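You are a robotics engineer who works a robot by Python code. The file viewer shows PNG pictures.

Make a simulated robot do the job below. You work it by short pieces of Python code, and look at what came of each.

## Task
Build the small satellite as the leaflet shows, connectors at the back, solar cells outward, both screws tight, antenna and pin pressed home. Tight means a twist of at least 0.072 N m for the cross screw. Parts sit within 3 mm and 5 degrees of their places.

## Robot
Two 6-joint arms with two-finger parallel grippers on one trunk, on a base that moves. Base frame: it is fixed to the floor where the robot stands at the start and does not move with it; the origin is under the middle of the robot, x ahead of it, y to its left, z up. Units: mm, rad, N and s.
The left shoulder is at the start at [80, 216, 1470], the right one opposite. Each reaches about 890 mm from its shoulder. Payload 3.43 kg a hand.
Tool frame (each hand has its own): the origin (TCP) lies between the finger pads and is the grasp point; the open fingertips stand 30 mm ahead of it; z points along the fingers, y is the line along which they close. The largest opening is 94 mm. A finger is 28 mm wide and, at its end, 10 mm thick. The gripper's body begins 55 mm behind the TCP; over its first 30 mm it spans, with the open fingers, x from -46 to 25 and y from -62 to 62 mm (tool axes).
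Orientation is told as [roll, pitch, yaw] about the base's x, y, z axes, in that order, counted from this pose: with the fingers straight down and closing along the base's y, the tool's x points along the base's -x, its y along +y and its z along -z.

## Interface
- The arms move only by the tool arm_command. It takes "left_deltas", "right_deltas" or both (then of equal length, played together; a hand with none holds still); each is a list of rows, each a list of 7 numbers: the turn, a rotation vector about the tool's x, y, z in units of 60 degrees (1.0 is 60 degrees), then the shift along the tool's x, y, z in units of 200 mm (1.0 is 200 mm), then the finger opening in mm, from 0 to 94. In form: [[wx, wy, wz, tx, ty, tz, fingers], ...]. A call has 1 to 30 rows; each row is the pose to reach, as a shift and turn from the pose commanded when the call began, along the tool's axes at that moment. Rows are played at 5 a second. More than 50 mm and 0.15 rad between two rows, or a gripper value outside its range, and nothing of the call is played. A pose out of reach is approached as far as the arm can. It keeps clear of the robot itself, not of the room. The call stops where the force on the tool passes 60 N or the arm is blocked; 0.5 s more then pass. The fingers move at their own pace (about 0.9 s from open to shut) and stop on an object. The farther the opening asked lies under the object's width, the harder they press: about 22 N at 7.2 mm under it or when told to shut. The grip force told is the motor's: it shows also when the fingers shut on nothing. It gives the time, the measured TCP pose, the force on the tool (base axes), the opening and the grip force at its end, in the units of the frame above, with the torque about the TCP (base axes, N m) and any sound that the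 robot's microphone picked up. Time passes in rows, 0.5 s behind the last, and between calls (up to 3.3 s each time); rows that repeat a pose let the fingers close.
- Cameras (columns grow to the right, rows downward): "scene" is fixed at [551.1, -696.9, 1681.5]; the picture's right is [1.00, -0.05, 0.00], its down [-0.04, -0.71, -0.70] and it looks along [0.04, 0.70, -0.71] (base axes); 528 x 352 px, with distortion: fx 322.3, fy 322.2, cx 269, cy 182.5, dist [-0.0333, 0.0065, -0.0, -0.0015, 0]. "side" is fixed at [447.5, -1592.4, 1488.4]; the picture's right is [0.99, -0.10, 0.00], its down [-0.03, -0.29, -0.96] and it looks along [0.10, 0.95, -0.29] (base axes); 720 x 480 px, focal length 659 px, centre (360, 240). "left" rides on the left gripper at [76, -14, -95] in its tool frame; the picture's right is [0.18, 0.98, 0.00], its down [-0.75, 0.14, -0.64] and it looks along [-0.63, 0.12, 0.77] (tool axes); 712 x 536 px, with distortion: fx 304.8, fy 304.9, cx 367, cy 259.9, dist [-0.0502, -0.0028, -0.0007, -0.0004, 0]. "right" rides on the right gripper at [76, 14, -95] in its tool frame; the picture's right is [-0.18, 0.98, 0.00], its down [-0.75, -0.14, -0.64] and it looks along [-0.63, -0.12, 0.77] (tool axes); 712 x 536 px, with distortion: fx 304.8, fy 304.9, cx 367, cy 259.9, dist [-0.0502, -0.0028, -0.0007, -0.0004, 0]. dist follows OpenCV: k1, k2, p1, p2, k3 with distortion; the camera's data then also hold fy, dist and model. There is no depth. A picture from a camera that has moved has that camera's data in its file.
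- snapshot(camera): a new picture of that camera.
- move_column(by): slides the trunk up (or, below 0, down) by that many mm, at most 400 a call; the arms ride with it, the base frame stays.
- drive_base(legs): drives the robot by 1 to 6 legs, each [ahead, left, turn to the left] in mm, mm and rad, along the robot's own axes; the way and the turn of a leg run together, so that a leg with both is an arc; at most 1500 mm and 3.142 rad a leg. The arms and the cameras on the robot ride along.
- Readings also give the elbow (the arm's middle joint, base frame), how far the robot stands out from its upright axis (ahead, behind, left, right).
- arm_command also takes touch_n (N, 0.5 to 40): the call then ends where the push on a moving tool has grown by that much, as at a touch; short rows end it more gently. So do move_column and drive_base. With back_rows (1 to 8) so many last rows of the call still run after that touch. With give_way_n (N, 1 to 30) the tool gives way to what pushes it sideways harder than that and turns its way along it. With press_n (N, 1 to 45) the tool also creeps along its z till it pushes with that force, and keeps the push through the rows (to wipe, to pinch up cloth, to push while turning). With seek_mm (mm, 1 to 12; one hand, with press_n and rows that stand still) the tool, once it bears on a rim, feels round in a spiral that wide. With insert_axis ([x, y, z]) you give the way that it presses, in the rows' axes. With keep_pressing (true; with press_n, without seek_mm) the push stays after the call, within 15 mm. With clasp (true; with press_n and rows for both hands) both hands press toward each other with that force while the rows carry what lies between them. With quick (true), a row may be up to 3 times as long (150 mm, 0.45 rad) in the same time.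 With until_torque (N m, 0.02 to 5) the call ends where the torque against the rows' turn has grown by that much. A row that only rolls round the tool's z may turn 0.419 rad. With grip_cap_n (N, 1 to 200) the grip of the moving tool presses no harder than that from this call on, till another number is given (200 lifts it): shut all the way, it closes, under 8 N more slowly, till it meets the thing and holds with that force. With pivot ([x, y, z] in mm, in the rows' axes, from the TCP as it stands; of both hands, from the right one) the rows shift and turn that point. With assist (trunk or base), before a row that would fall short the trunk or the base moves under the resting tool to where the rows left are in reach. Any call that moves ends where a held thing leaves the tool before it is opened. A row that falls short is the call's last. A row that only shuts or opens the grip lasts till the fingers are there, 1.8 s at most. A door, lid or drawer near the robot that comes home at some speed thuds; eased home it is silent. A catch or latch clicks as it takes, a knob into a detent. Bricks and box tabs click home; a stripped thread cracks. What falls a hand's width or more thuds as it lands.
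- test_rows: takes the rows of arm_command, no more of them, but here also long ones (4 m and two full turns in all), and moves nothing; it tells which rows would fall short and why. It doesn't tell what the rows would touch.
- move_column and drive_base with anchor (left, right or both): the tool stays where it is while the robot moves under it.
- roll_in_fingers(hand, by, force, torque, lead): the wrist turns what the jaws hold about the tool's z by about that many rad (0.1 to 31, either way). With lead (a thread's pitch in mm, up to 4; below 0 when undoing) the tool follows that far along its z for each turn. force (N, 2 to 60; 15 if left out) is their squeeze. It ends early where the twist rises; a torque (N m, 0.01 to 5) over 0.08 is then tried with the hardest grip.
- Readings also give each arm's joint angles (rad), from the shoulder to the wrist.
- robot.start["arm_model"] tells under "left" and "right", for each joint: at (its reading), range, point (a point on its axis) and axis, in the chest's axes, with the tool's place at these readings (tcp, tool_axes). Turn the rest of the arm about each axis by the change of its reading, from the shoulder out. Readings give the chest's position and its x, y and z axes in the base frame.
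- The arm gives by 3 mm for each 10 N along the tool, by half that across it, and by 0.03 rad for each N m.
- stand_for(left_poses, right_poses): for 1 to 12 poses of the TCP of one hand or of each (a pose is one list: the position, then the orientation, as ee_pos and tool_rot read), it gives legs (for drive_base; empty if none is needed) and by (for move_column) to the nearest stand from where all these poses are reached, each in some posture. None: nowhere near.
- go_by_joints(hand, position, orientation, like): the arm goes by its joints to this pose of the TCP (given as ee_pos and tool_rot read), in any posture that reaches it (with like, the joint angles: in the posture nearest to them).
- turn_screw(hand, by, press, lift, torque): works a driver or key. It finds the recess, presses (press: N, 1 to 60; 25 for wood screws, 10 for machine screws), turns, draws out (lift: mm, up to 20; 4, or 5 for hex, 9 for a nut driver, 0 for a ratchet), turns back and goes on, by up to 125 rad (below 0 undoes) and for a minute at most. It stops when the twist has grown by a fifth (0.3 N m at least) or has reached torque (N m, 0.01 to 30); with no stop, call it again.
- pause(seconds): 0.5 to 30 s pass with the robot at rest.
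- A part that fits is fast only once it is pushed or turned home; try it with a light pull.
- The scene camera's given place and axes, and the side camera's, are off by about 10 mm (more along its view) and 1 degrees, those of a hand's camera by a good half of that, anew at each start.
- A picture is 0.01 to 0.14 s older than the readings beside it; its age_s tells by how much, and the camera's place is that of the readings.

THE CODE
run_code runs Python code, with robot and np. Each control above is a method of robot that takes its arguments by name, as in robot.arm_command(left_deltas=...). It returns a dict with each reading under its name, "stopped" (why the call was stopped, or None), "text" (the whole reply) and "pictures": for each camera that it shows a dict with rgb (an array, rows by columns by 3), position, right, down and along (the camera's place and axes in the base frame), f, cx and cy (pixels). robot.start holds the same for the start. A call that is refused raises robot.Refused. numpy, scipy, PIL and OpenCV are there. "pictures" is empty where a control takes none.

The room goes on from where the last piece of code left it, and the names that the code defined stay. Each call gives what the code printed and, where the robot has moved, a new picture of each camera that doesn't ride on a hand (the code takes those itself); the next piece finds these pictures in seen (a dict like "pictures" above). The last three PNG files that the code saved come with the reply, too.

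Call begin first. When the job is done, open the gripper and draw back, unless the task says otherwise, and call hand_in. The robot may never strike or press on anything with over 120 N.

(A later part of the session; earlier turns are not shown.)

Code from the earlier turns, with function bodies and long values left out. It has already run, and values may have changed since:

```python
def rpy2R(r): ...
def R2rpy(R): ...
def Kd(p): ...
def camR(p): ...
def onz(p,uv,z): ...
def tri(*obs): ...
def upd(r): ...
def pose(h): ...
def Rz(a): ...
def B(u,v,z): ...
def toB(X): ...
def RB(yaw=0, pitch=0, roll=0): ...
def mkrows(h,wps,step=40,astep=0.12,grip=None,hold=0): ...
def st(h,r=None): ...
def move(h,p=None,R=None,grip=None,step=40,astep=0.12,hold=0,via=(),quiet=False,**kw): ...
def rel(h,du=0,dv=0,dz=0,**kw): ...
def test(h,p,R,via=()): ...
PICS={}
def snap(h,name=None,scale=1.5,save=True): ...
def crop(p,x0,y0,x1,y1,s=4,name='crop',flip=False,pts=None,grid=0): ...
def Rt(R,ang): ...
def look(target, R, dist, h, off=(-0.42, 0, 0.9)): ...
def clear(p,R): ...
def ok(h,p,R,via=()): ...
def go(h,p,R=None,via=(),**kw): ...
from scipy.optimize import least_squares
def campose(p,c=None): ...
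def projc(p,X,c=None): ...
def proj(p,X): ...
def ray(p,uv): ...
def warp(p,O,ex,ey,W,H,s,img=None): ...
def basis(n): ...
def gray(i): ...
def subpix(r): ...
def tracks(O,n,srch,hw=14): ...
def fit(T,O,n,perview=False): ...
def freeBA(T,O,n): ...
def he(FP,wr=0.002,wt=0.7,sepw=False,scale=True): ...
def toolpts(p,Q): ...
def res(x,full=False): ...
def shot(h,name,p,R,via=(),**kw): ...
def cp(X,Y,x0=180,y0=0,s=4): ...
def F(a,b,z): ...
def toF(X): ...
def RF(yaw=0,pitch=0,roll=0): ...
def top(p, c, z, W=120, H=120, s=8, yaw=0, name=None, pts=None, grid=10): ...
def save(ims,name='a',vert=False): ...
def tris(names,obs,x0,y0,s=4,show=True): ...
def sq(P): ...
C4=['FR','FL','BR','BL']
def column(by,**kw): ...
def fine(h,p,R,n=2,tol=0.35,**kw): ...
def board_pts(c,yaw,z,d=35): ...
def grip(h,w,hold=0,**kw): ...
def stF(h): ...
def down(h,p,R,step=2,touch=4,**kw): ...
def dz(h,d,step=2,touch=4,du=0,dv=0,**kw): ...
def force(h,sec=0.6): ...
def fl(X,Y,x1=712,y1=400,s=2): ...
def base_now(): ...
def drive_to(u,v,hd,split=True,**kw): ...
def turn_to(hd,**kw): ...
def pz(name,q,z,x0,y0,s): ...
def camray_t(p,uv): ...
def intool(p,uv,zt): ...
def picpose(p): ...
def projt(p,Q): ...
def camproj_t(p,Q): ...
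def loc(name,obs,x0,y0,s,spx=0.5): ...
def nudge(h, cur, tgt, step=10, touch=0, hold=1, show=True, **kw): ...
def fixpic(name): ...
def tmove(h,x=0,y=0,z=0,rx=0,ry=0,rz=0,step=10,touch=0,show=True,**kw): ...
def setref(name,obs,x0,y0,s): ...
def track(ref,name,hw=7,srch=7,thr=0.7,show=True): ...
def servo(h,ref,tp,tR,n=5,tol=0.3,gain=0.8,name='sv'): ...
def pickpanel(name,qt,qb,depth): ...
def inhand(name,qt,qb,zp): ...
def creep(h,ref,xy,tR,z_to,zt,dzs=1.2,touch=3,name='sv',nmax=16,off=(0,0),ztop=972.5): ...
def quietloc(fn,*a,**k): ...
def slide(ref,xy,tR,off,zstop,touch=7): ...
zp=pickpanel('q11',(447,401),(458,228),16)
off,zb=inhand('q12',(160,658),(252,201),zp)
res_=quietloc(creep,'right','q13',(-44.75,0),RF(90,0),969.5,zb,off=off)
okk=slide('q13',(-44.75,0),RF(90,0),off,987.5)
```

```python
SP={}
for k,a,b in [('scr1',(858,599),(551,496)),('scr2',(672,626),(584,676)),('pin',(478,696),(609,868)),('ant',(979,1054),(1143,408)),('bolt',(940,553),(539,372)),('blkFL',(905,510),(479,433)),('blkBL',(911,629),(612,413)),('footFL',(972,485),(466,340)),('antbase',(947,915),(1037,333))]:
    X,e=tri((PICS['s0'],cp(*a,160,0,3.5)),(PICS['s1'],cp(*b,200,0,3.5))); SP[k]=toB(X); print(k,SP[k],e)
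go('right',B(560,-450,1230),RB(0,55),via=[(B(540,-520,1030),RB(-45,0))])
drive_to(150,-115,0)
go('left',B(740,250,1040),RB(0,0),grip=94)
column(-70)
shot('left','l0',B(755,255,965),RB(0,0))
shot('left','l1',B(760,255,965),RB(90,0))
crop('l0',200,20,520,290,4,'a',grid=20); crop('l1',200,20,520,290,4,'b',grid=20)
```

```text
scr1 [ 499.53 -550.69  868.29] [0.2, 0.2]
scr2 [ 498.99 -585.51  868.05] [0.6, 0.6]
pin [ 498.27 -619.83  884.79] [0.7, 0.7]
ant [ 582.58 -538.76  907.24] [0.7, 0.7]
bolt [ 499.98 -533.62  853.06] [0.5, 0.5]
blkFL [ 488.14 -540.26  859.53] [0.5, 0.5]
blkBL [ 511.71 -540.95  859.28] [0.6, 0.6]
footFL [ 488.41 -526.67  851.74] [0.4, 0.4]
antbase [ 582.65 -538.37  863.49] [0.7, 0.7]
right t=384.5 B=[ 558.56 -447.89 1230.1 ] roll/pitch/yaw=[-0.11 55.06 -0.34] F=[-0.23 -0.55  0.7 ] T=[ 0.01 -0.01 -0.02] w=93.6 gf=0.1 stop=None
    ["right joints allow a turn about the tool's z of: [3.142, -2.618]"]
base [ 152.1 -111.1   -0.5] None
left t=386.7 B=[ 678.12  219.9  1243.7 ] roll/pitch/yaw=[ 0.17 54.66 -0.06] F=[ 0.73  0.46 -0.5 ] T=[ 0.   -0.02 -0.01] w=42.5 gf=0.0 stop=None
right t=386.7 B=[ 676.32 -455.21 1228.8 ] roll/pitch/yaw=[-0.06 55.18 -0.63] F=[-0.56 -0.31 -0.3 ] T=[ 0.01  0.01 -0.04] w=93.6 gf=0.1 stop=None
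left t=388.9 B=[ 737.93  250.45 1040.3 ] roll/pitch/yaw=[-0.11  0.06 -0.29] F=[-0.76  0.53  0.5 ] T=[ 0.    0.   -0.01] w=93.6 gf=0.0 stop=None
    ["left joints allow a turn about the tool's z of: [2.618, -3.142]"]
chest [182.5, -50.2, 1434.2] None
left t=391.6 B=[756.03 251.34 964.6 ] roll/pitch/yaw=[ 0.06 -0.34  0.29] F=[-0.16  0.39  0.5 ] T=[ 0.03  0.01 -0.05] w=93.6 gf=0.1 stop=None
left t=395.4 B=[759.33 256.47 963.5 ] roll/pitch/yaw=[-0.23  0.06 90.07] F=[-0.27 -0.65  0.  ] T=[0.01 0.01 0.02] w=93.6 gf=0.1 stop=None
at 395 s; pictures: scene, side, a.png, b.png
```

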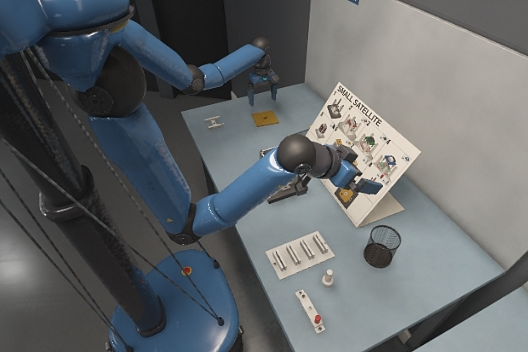

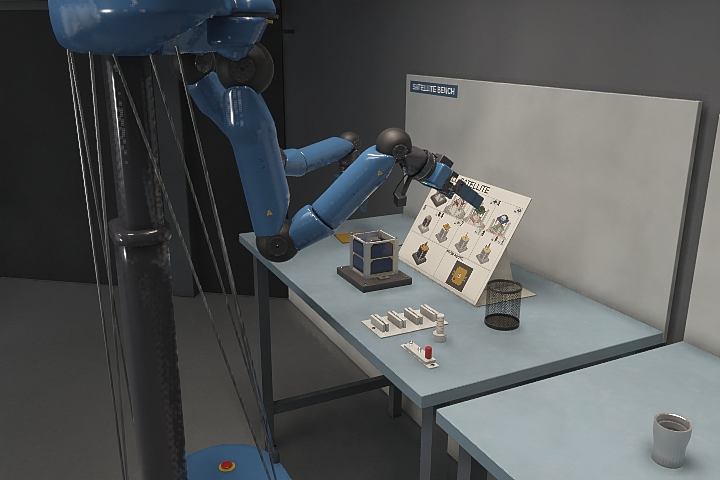

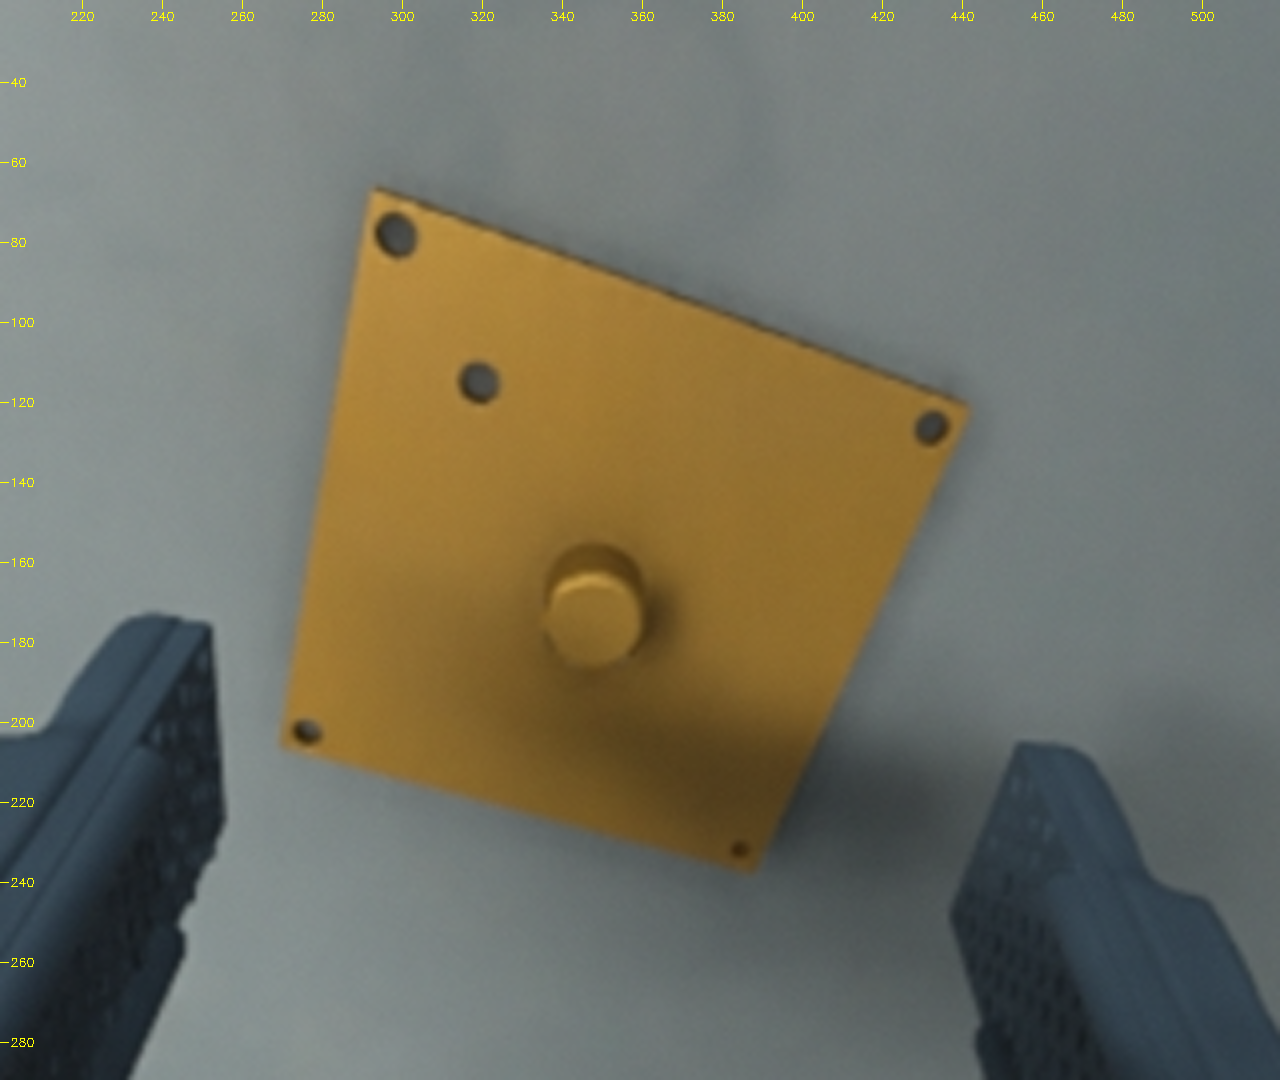

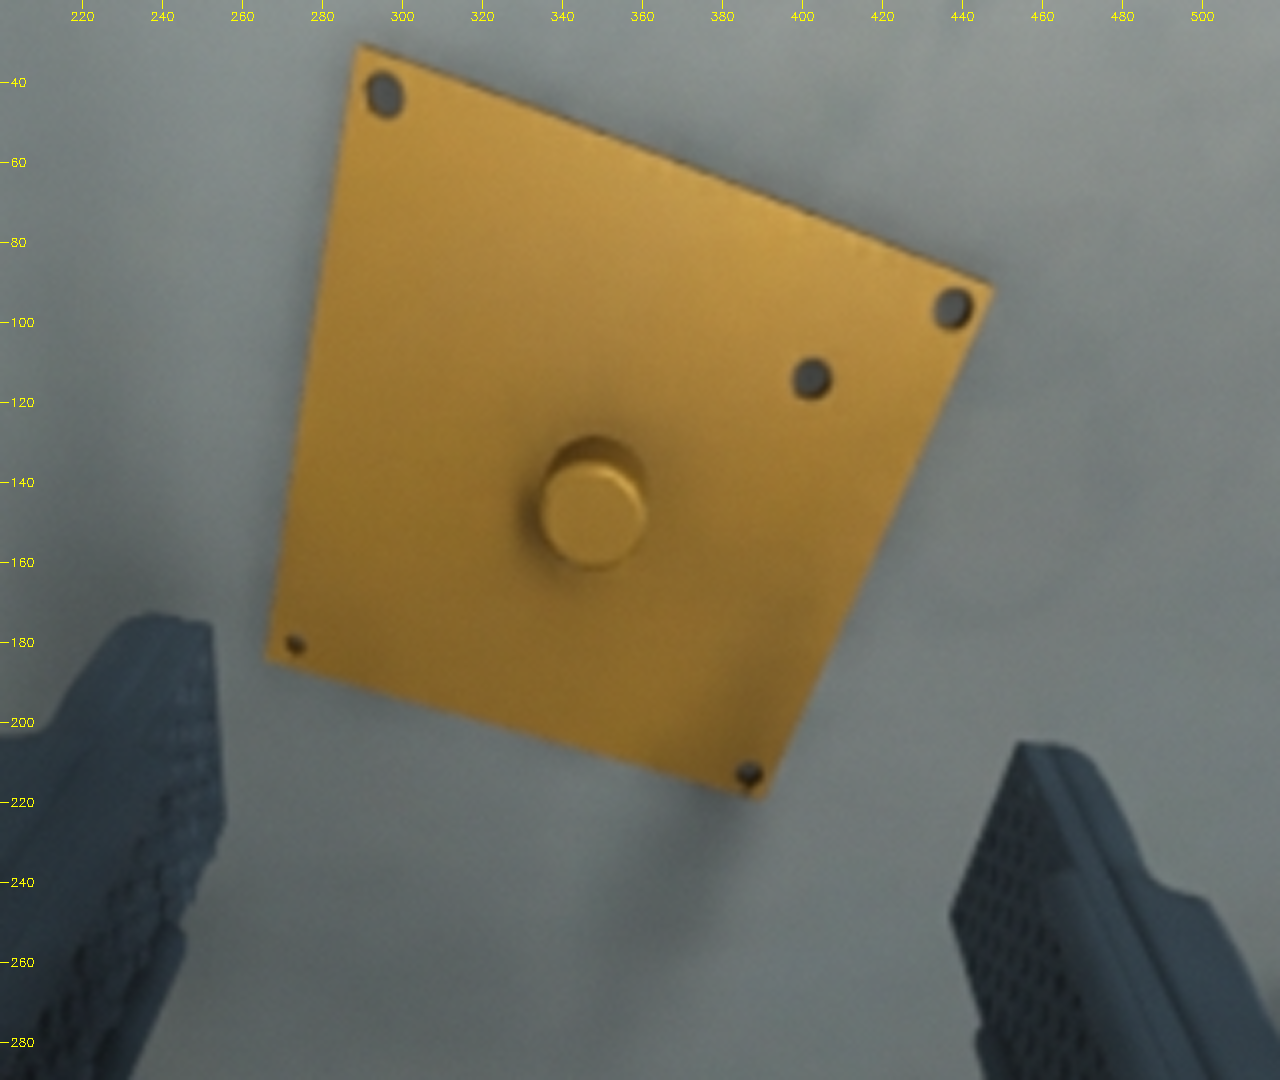

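```python
o=tris(['l0','l1'],{'hFR':[(307,731),(385,94)],'hFL':[(396,234),(953,308)],'hBR':[(740,849),(295,645)],'hBL':[(931,427),(749,774)],'pinh':[(479,382),(812,379)],'boss':[(593,622),(593,515)],
'cFR':[(280,747),(357,43)],'cFL':[(371,189),(996,289)],'cBR':[(756,874),(264,662)],'cBL':[(971,408),(764,800)]},200,20)
lc,ly=sq([o['h'+c] for c in C4]); sq([o['c'+c] for c in C4])
for k in o: print(k,(o[k]-lc)@Rz(np.radians(ly)))
save([top('l1',lc,lc[2],110,110,7,ly),top('l1',lc,o['boss'][2],30,110,7,ly,grid=5)],'b')
go('left',B(lc[0],lc[1],915),RB(ly,0),grip=30,hold=1)
p=snap('left','l2',save=False); crop('l2',200,40,520,330,4,'a',grid=20)
```

```text
hFR [802.12 199.87 854.15] [0.1, 0.1]
hFL [714.5  213.28 854.29] [0.2, 0.2]
hBR [815.4  287.5  854.59] [0.1, 0.1]
hBL [727.92 300.66 854.78] [0.1, 0.1]
pinh [733.56 227.32 854.57] [0.2, 0.2]
boss [765.15 250.36 867.46] [0.2, 0.2]
cFR [806.34 194.52 854.16] [0.3, 0.3]
cFL [708.99 209.43 854.84] [0.3, 0.3]
cBR [821.31 292.19 854.14] [0.0, 0.0]
cBL [723.76 306.07 854.94] [0.2, 0.2]
centre [764.98 250.33 854.45] size 88.52 88.55 yaw 81.33 81.37
centre [765.1  250.55 854.52] size 98.28 98.51 yaw 81.3 81.6
hFR [-44.3 -44.3  -0.3]
hFL [-44.22  44.34  -0.16]
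hBR [ 44.33 -44.25   0.14]
hBL [44.19 44.22  0.33]
pinh [-27.48  27.6    0.11]
boss [ 0.06 -0.16 13.01]
cFR [-48.95 -49.28  -0.29]
cFL [-48.86  49.21   0.39]
cBR [ 49.85 -49.38  -0.31]
cBL [48.9  49.14  0.49]
left t=397.2 B=[768.   252.58 916.  ] roll/pitch/yaw=[ 0.    0.06 81.02] F=[ 1.2  -0.49  0.4 ] T=[-0.01 -0.04  0.04] w=30.4 gf=0.1 stop=None
    ["left joints allow a turn about the tool's z of: [4.014, -1.745]"]
at 397 s; pictures: scene, side, b.png, a.png
```

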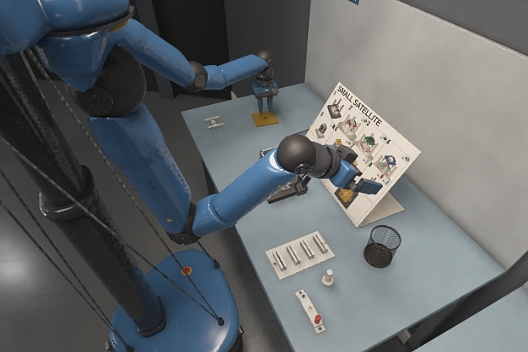

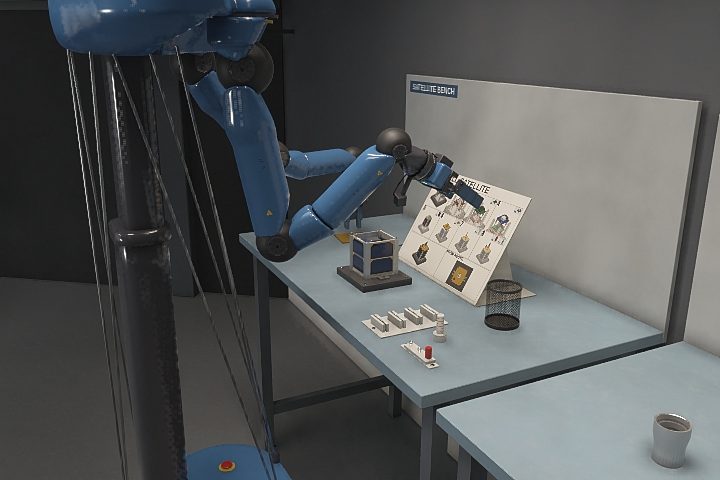

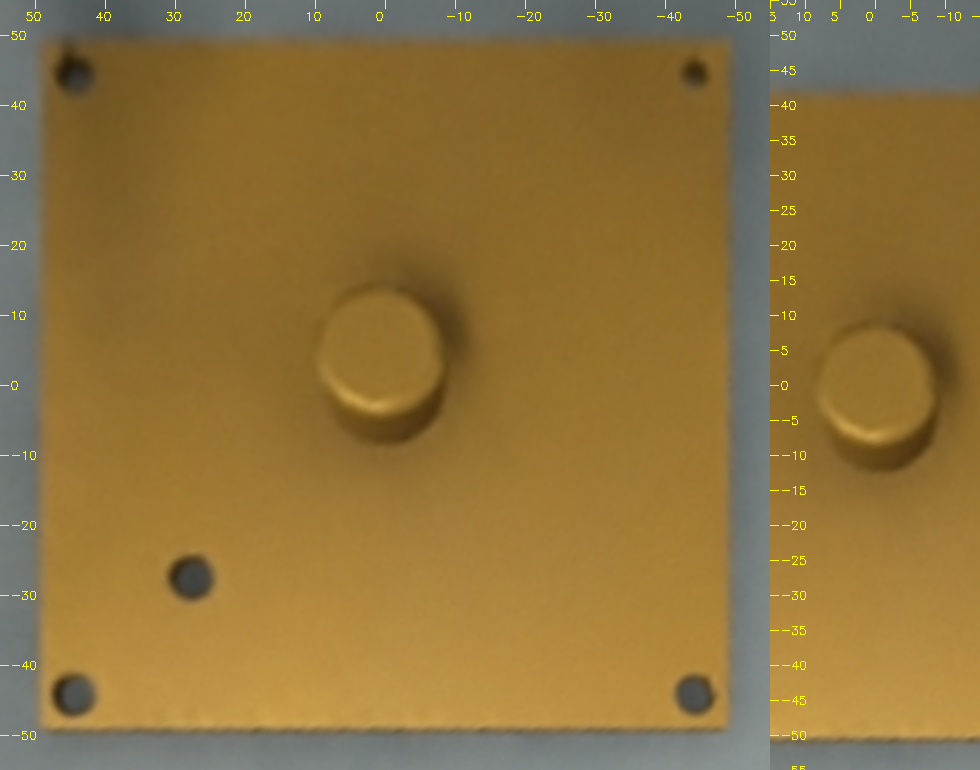

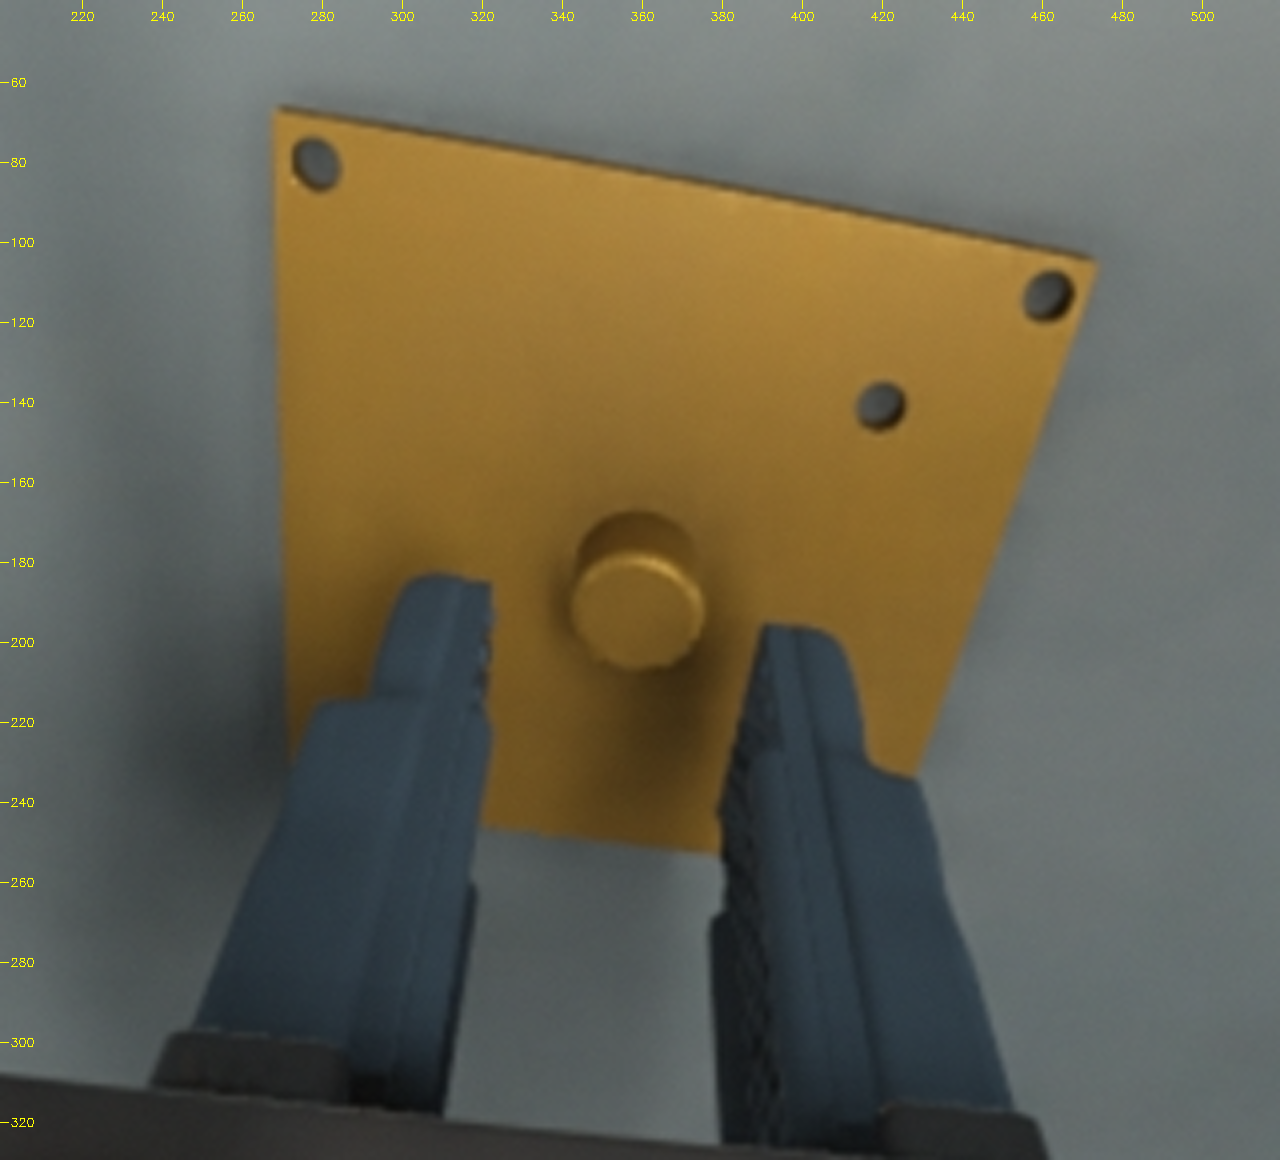

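```python
def fitplate(name,pts,x0,y0,s):
    # pts: {(a,b) in the lid: pixel}; the plate is taken level in the tool frame
    p=PICS[name]; A=np.array(list(pts)); uv=np.array([cp(*q,x0,y0,s) for q in pts.values()])
    def f(x):
        c,s_=np.cos(x[3]),np.sin(x[3]); X=np.c_[-A[:,0],A[:,1]]@np.array([[c,s_],[-s_,c]])+x[:2]
        return (camproj_t(p,np.c_[X,np.full(len(A),x[2])])-uv).ravel()
    sol=least_squares(f,[0,0,40,0]); print('plate',sol.x[:3],np.degrees(sol.x[3]).round(2),np.abs(sol.fun).max().round(2)); return sol.x
x=fitplate('l2',{(-44.3,-44.3):(316,164),(-44.3,44.3):(1048,296),(-27.5,27.5):(881,406),(-49.2,-49.2):(274,110),(-49.2,49.2):(1097,262)},200,40,4)
tmove('left',x[0],x[1],x[2]-38,rz=np.degrees(x[3]),step=8,hold=1)
r=tmove('left',z=13,step=1.5,touch=3)
tmove('left',z=-1.8)
grip('left',0,hold=2)
tmove('left',z=-40,step=10,hold=1)
p=snap('left','l3',save=False); crop('l3',200,40,520,330,4,'a',grid=20)
```

```text
plate [ 2.66  2.37 61.75] -0.2 0.41
   frame: [116.72 382.65 891.5 ] rpy=[ 0.    0.06 82.27] F=[-0.03  0.45  0.5 ] T=[-0.01 -0.03 -0.01] w=30.4 
left t=400.4 B=[763.2  249.58 884.9 ] roll/pitch/yaw=[ 0.    0.06 81.02] F=[ 0.41 -0.06  0.7 ] T=[ 0.    0.01 -0.02] w=30.4 gf=0.1 stop=stopped in row 8 (left hand): the force on the tool changed by as much as was asked; the commanded pose now lies on the row's line, as far along as the tool got
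   frame: [116.9  381.72 884.9 ] rpy=[ 0.    0.06 82.27] F=[ 0.41 -0.06  0.7 ] T=[ 0.    0.01 -0.02] w=30.4 STOP
   frame: [116.32 380.23 885.9 ] rpy=[ 0.11  0.06 82.27] F=[ 0.54 -0.01  0.3 ] T=[0.04 0.02 0.01] w=30.4 
left t=402.2 B=[763.11 248.32 886.9 ] roll/pitch/yaw=[ 0.06  0.11 81.65] F=[-0.02  0.22  1.  ] T=[ 0.01  0.1  -0.03] w=17.4 gf=21.9 stop=None
   frame: [115.81 380.86 926.2 ] rpy=[ 0.11  0.11 82.9 ] F=[ 0.6  0.4 -0.7] T=[ 0.06  0.03 -0.05] w=17.4
at 404 s; pictures: scene, side, a.png
```

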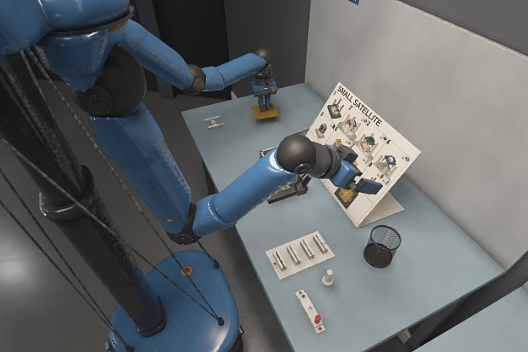

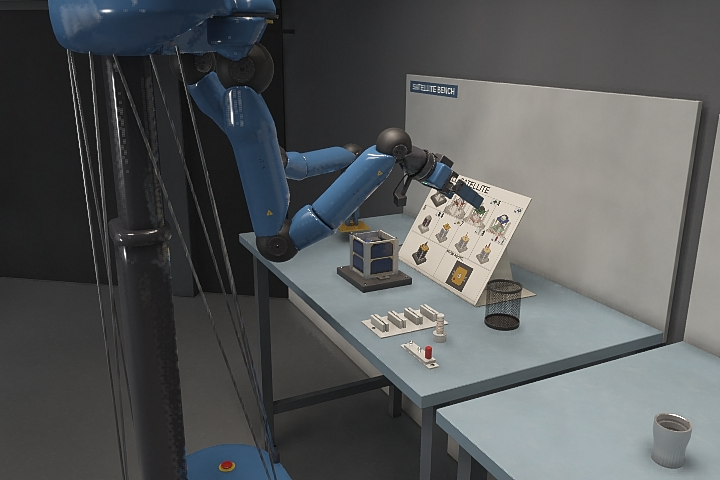

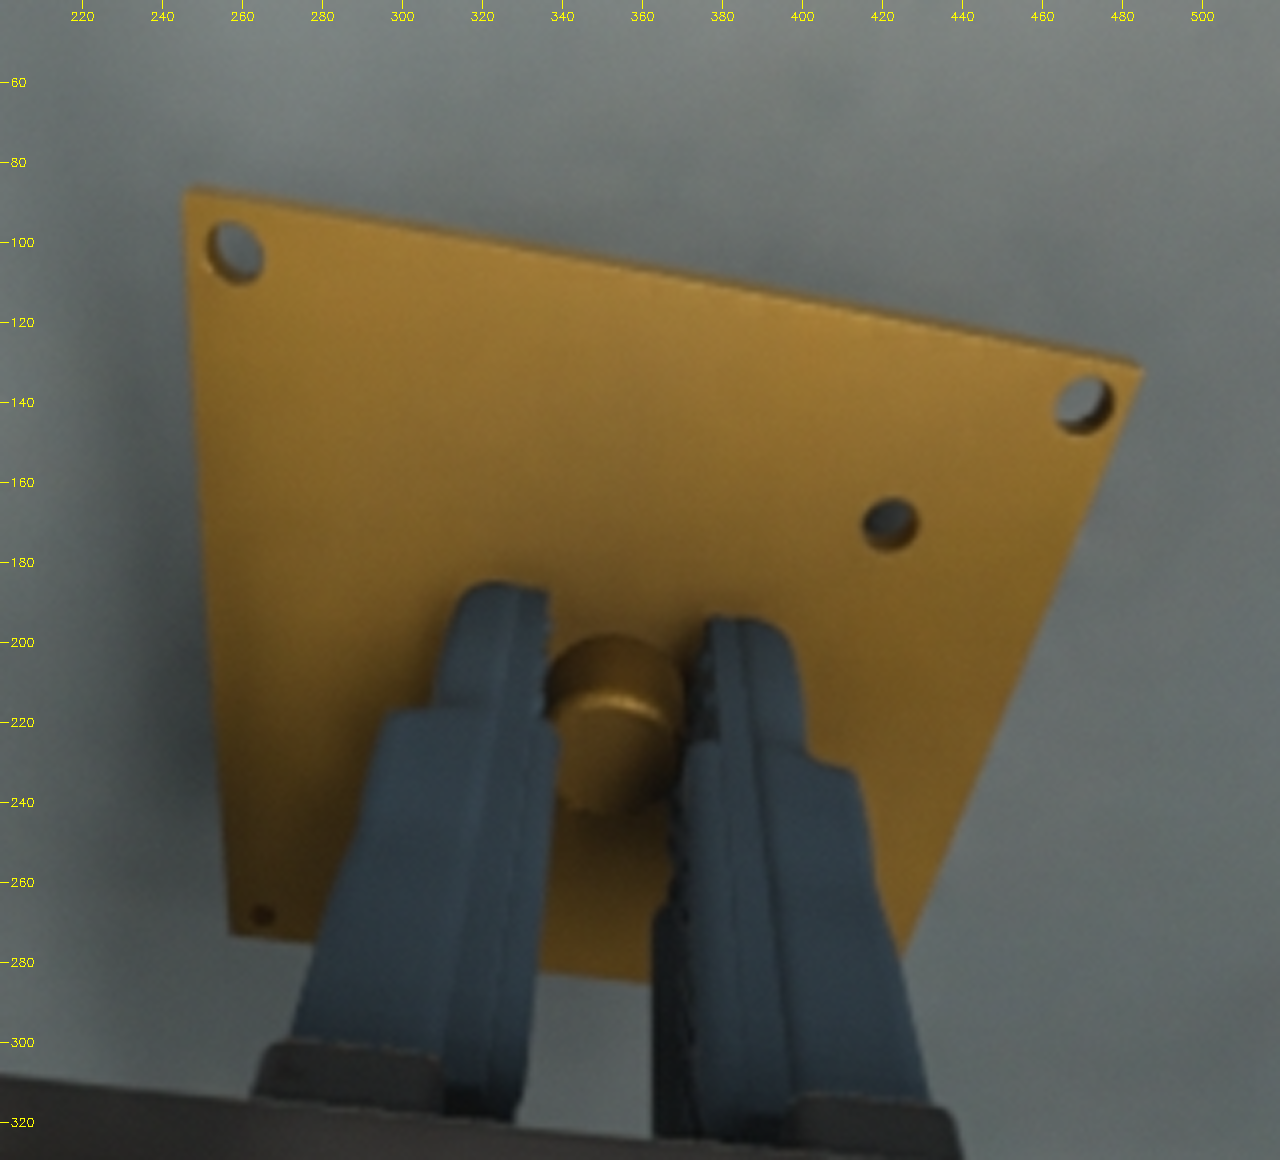

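```python
xl=fitplate('l3',{(-44.3,-44.3):(236,252),(-44.3,44.3):(1083,405),(-27.5,27.5):(890,524),(44.3,-44.3):(263,916),(-49.2,-49.2):(184,192),(-49.2,49.2):(1143,369),(49.2,-49.2):(231,934)},200,40,4)
column(68)
go('left',B(710,120,1040),RB(30,0),step=25)
shot('left','l4',F(0,0,1035),RF(0,0),step=25)
crop('l4',220,10,520,300,4.5,'a',grid=20)
```

```text
plate [-1.26  0.03 33.43] 0.3 0.52
chest [181.9, -49.8, 1502.4] None
left t=407.2 B=[ 708.46  121.15 1041.6 ] roll/pitch/yaw=[ 0.06 -0.06 29.79] F=[ 1.19 -0.27 -1.  ] T=[ 0.01 -0.   -0.02] w=17.4 gf=22.1 stop=None
    ["left joints allow a turn about the tool's z of: [3.491, -2.443]"]
left t=410.6 B=[ 640.   -130.09 1034.9 ] roll/pitch/yaw=[-0.23  0.11 -1.26] F=[ 0.84  0.73 -0.8 ] T=[ 0.01  0.01 -0.02] w=17.4 gf=22.5 stop=None
at 411 s; pictures: scene, side, a.png
```

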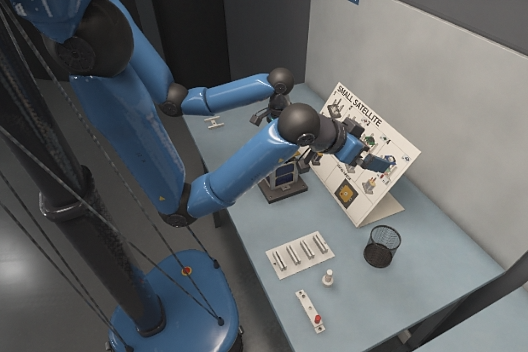

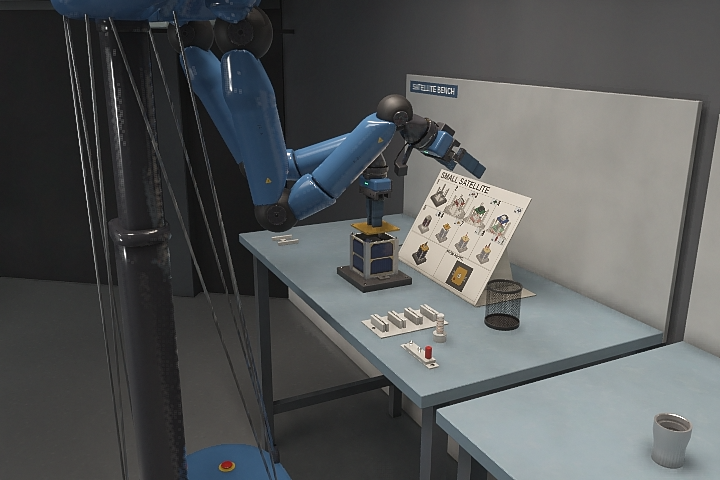

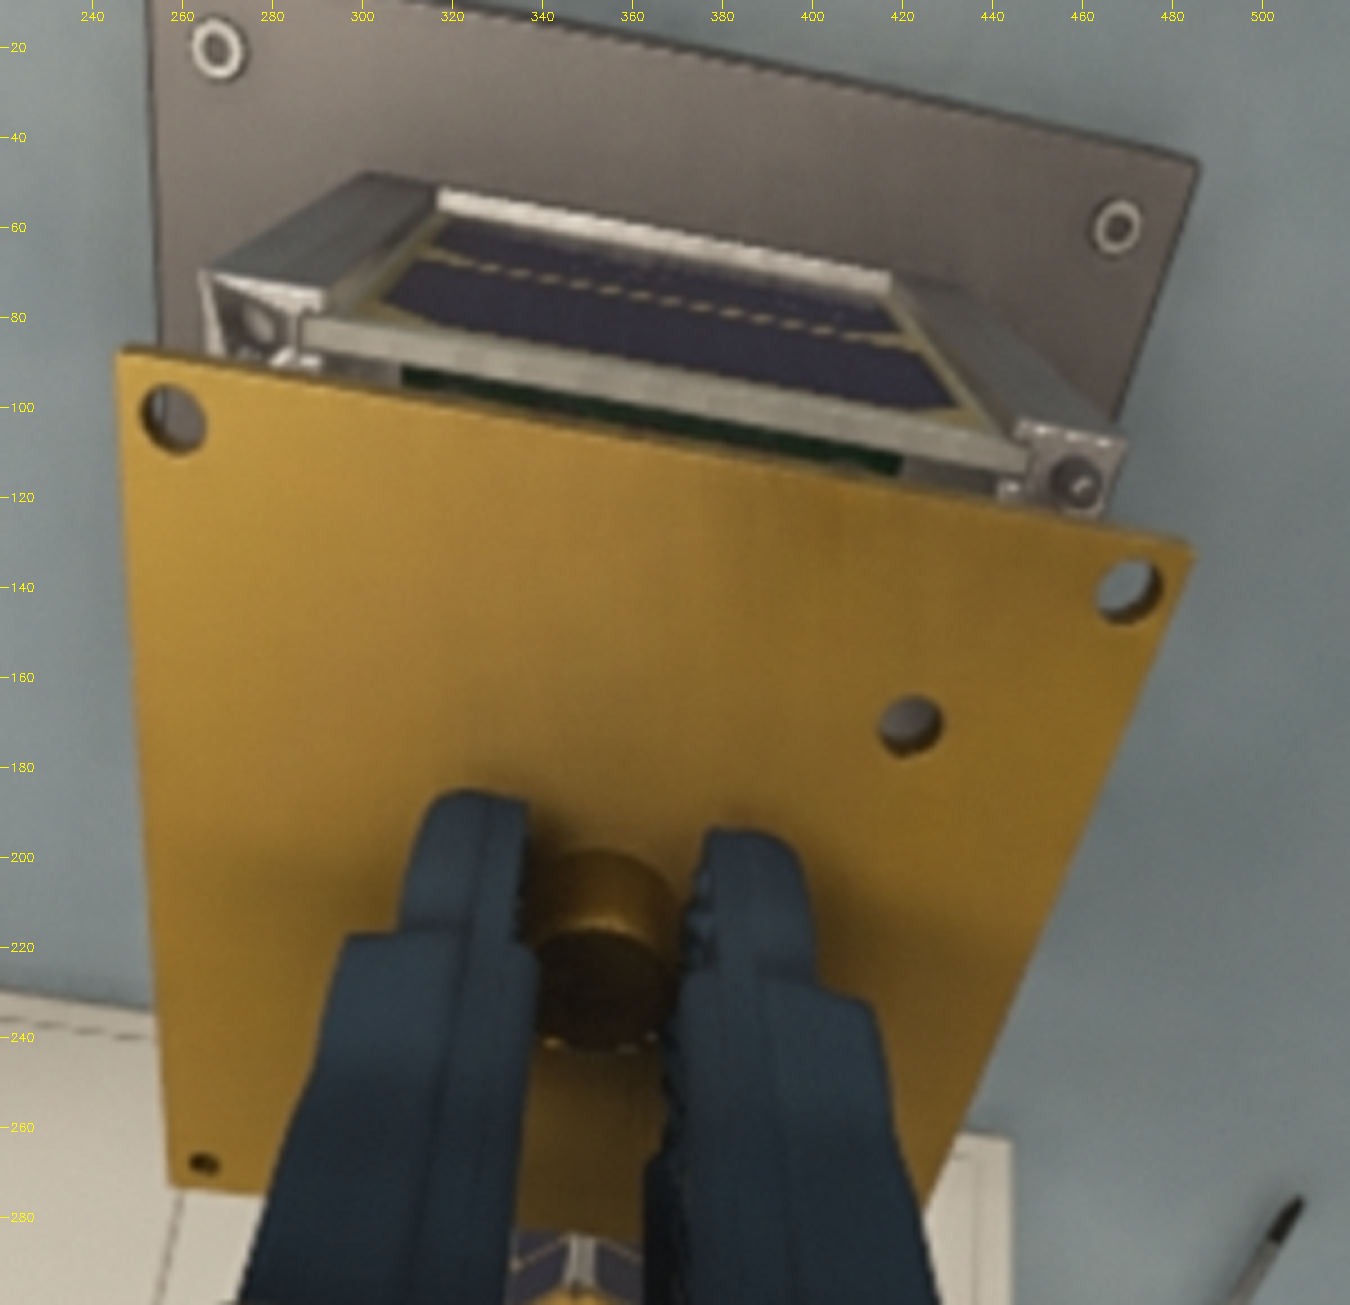

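```python
obs={'sFR':(217,48),'sFL':(1117,226),'oFR':(199,269),'oFL':(1127,442),'pFL':(1084,489)}
t,R=loc('l4',obs,220,10,4.5); q=fixpic('l4')
for uv,z in [((1200,160),869),((439,191),875),((890,273),875),((441,210),875)]:
    obs[tuple(toF(onz(q,cp(*uv,220,10,4.5),z)))]=uv
setref('l4',obs,220,10,4.5); print(list(obs)[5:])
res_=quietloc(creep,'left','l4',(0,0),RF(0.3,0),977.3,37,off=(xl[0],xl[1]),ztop=977.5,nmax=12); print(res_); stF('left')
crop('sv',200,20,560,320,4,'a',grid=20)
```

```text
loc [   1.47   -0.27 1033.56] rpy [-0.23  0.06 -0.08] reading [   2.01   -0.55 1034.9 ] [   2.39    0.66 1034.73] res px 0.48
loc [   1.47   -0.27 1033.56] rpy [-0.23  0.06 -0.08] reading [   2.01   -0.55 1034.9 ] [   2.39    0.66 1034.73] res px 0.48
[(np.float64(-73.70245553753722), np.float64(82.58457380885716), np.float64(868.9999999999999)), (np.float64(-48.60558248641385), np.float64(-36.62518437296384), np.float64(874.9999999999999)), (np.float64(-49.34472337992784), np.float64(36.4723313953222), np.float64(874.9999999999999)), (np.float64(-46.04194125989142), np.float64(-36.1144723372981), np.float64(874.9999999999999))]
    tip [  2.76  -0.39 996.57] err [-2.76  0.39]
    tip [  0.3   -0.53 991.11] err [-0.3   0.53]
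    tip [ -0.59  -1.05 984.87] err [0.59 1.05]
    tip [ -0.56  -1.99 977.78] err [0.56 1.99]
    tip [ -0.19   0.84 979.78] err [ 0.19 -0.84]
    tip [ -0.38   0.46 979.84] err [ 0.38 -0.46]
    tip [  0.8    0.59 978.9 ] err [-0.8  -0.59]
    tip [ -0.07  -0.25 978.96] err [0.07 0.25]
    tip [ -0.05  -0.32 978.13] err [0.05 0.32]
    tip [ -0.54   0.2  976.31] err [ 0.54 -0.2 ]
True
   frame: [   0.01    0.66 1013.6 ] rpy=[ 0.   -0.4   0.56] F=[-0.01 -0.54 -1.1 ] T=[-0.01 -0.01 -0.04] w=17.4
at 417 s; pictures: scene, side, a.png
```

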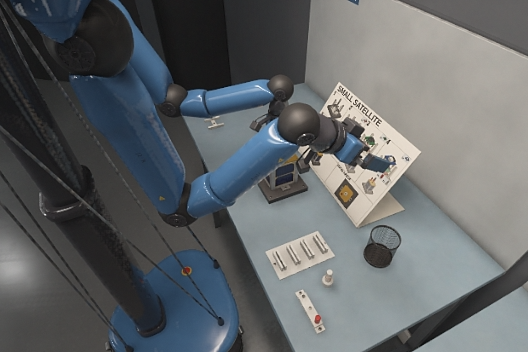

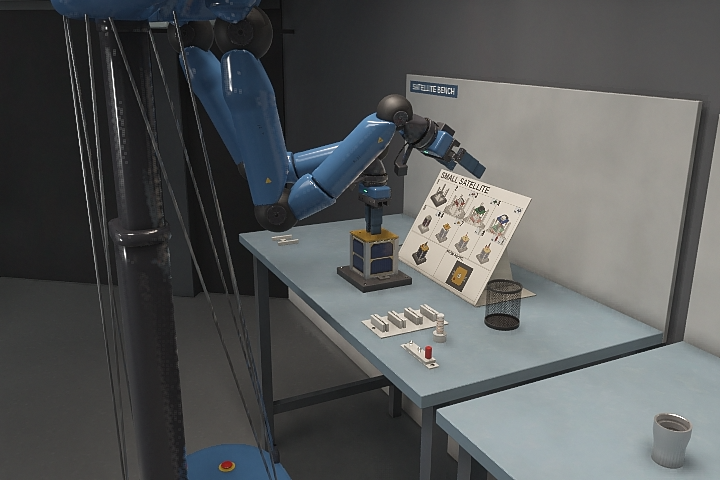

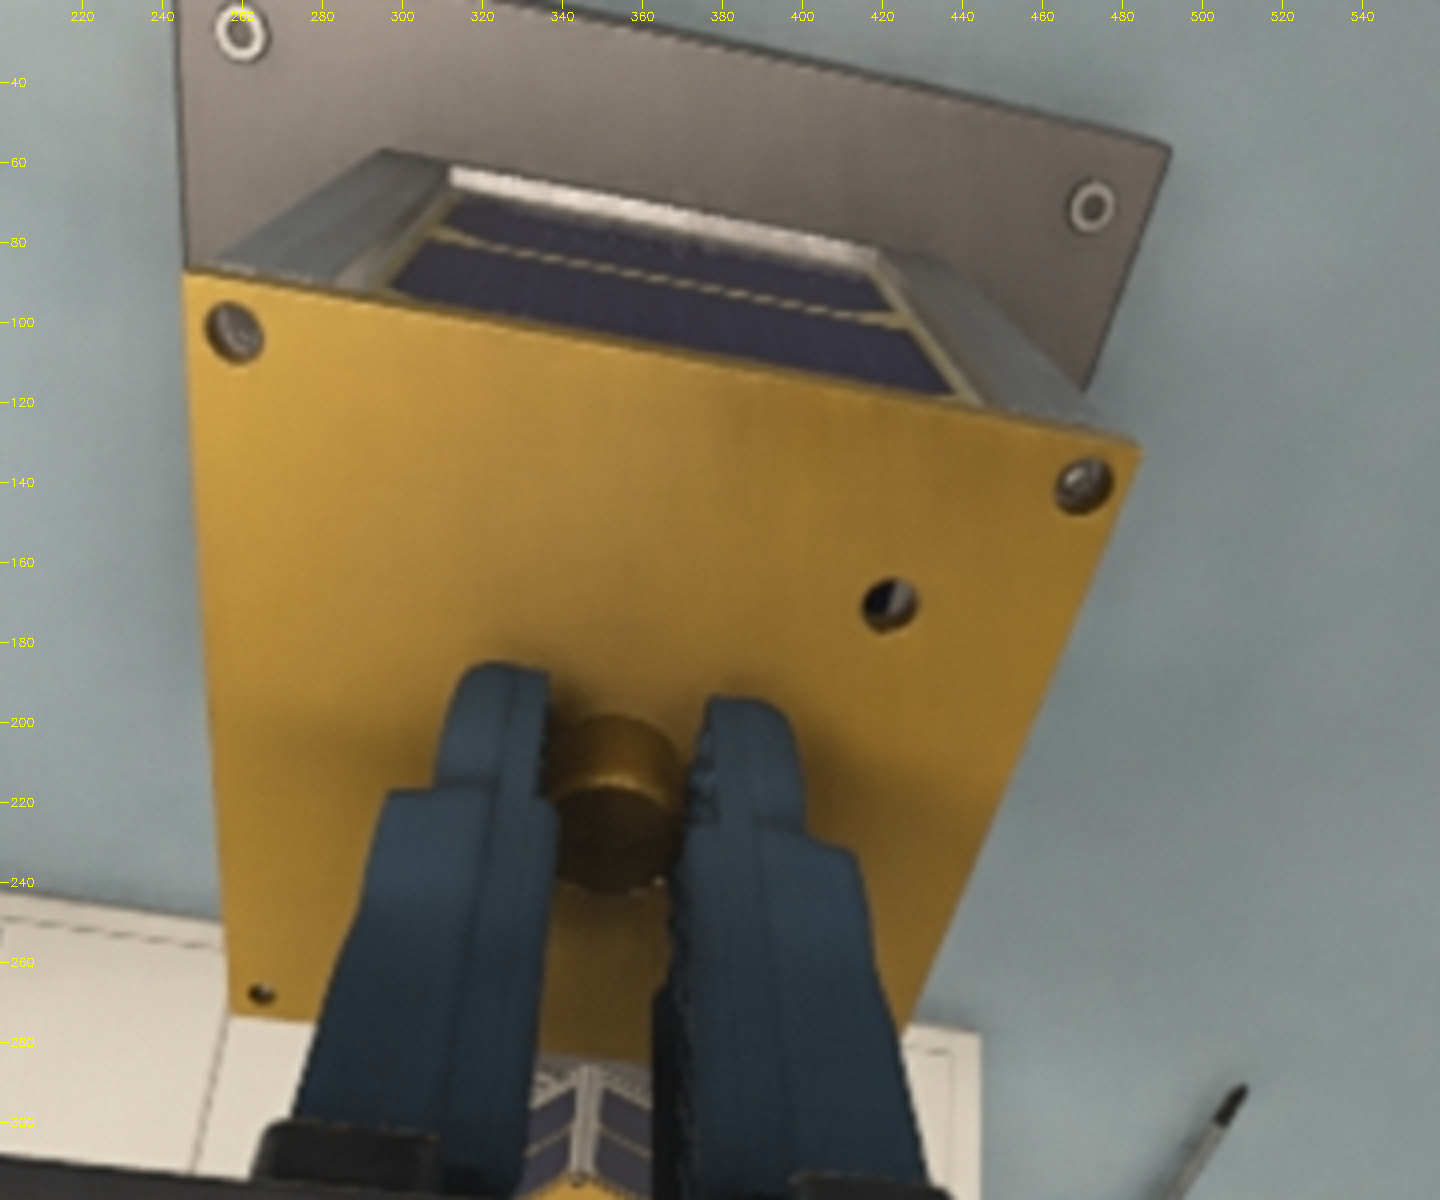

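```python
r=tmove('left',z=9,step=0.7,touch=4)
snap('left','sv',save=False); track('l4','sv',thr=0.65)
for i in range(2): tmove('left',z=1.3,step=0.7)
force('left')
snap('left','sv',save=False); track('l4','sv',thr=0.65)
crop('sv',200,20,560,320,4,'a',grid=20)
```

```text
left t=419.0 B=[ 638.29 -128.74 1011.3 ] roll/pitch/yaw=[ 0.   -0.4  -0.69] F=[-1.41 -0.28 -1.4 ] T=[-0.03  0.01 -0.02] w=17.4 gf=22.0 stop=stopped in row 7 (left hand): the force on the tool changed by as much as was asked; the commanded pose now lies on the row's line, as far along as the tool got
   frame: [   0.27    0.77 1011.3 ] rpy=[ 0.   -0.4   0.56] F=[-1.41 -0.28 -1.4 ] T=[-0.03  0.01 -0.02] w=17.4 STOP
6 loc [  -1.11    0.96 1011.56] rpy [-0.15 -0.43  0.43] reading [   0.27    0.77 1011.3 ] [  -0.72    1.77 1010.09] res px 3.7
   frame: [   0.3     0.86 1011.2 ] rpy=[-0.06 -0.29  0.51] F=[ 0.1  -1.34  0.7 ] T=[ 0.03  0.03 -0.01] w=17.4 
   frame: [  -0.1     0.91 1011.2 ] rpy=[-0.06 -0.29  0.51] F=[-1.37  0.89  3.3 ] T=[-0.02 -0.07  0.02] w=17.4 
   frame: [  -0.1     0.91 1011.2 ] rpy=[-0.06 -0.29  0.51] F=[-1.12  1.22  3.5 ] T=[ 0.01  0.03 -0.04] w=17.4 
6 loc [  -1.58    0.49 1010.79] rpy [-0.07 -0.31  0.43] reading [  -0.1     0.91 1011.2 ] [  -1.06    0.53 1010.9 ] res px 0.73
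at 421 s; pictures: scene, side, a.png
```

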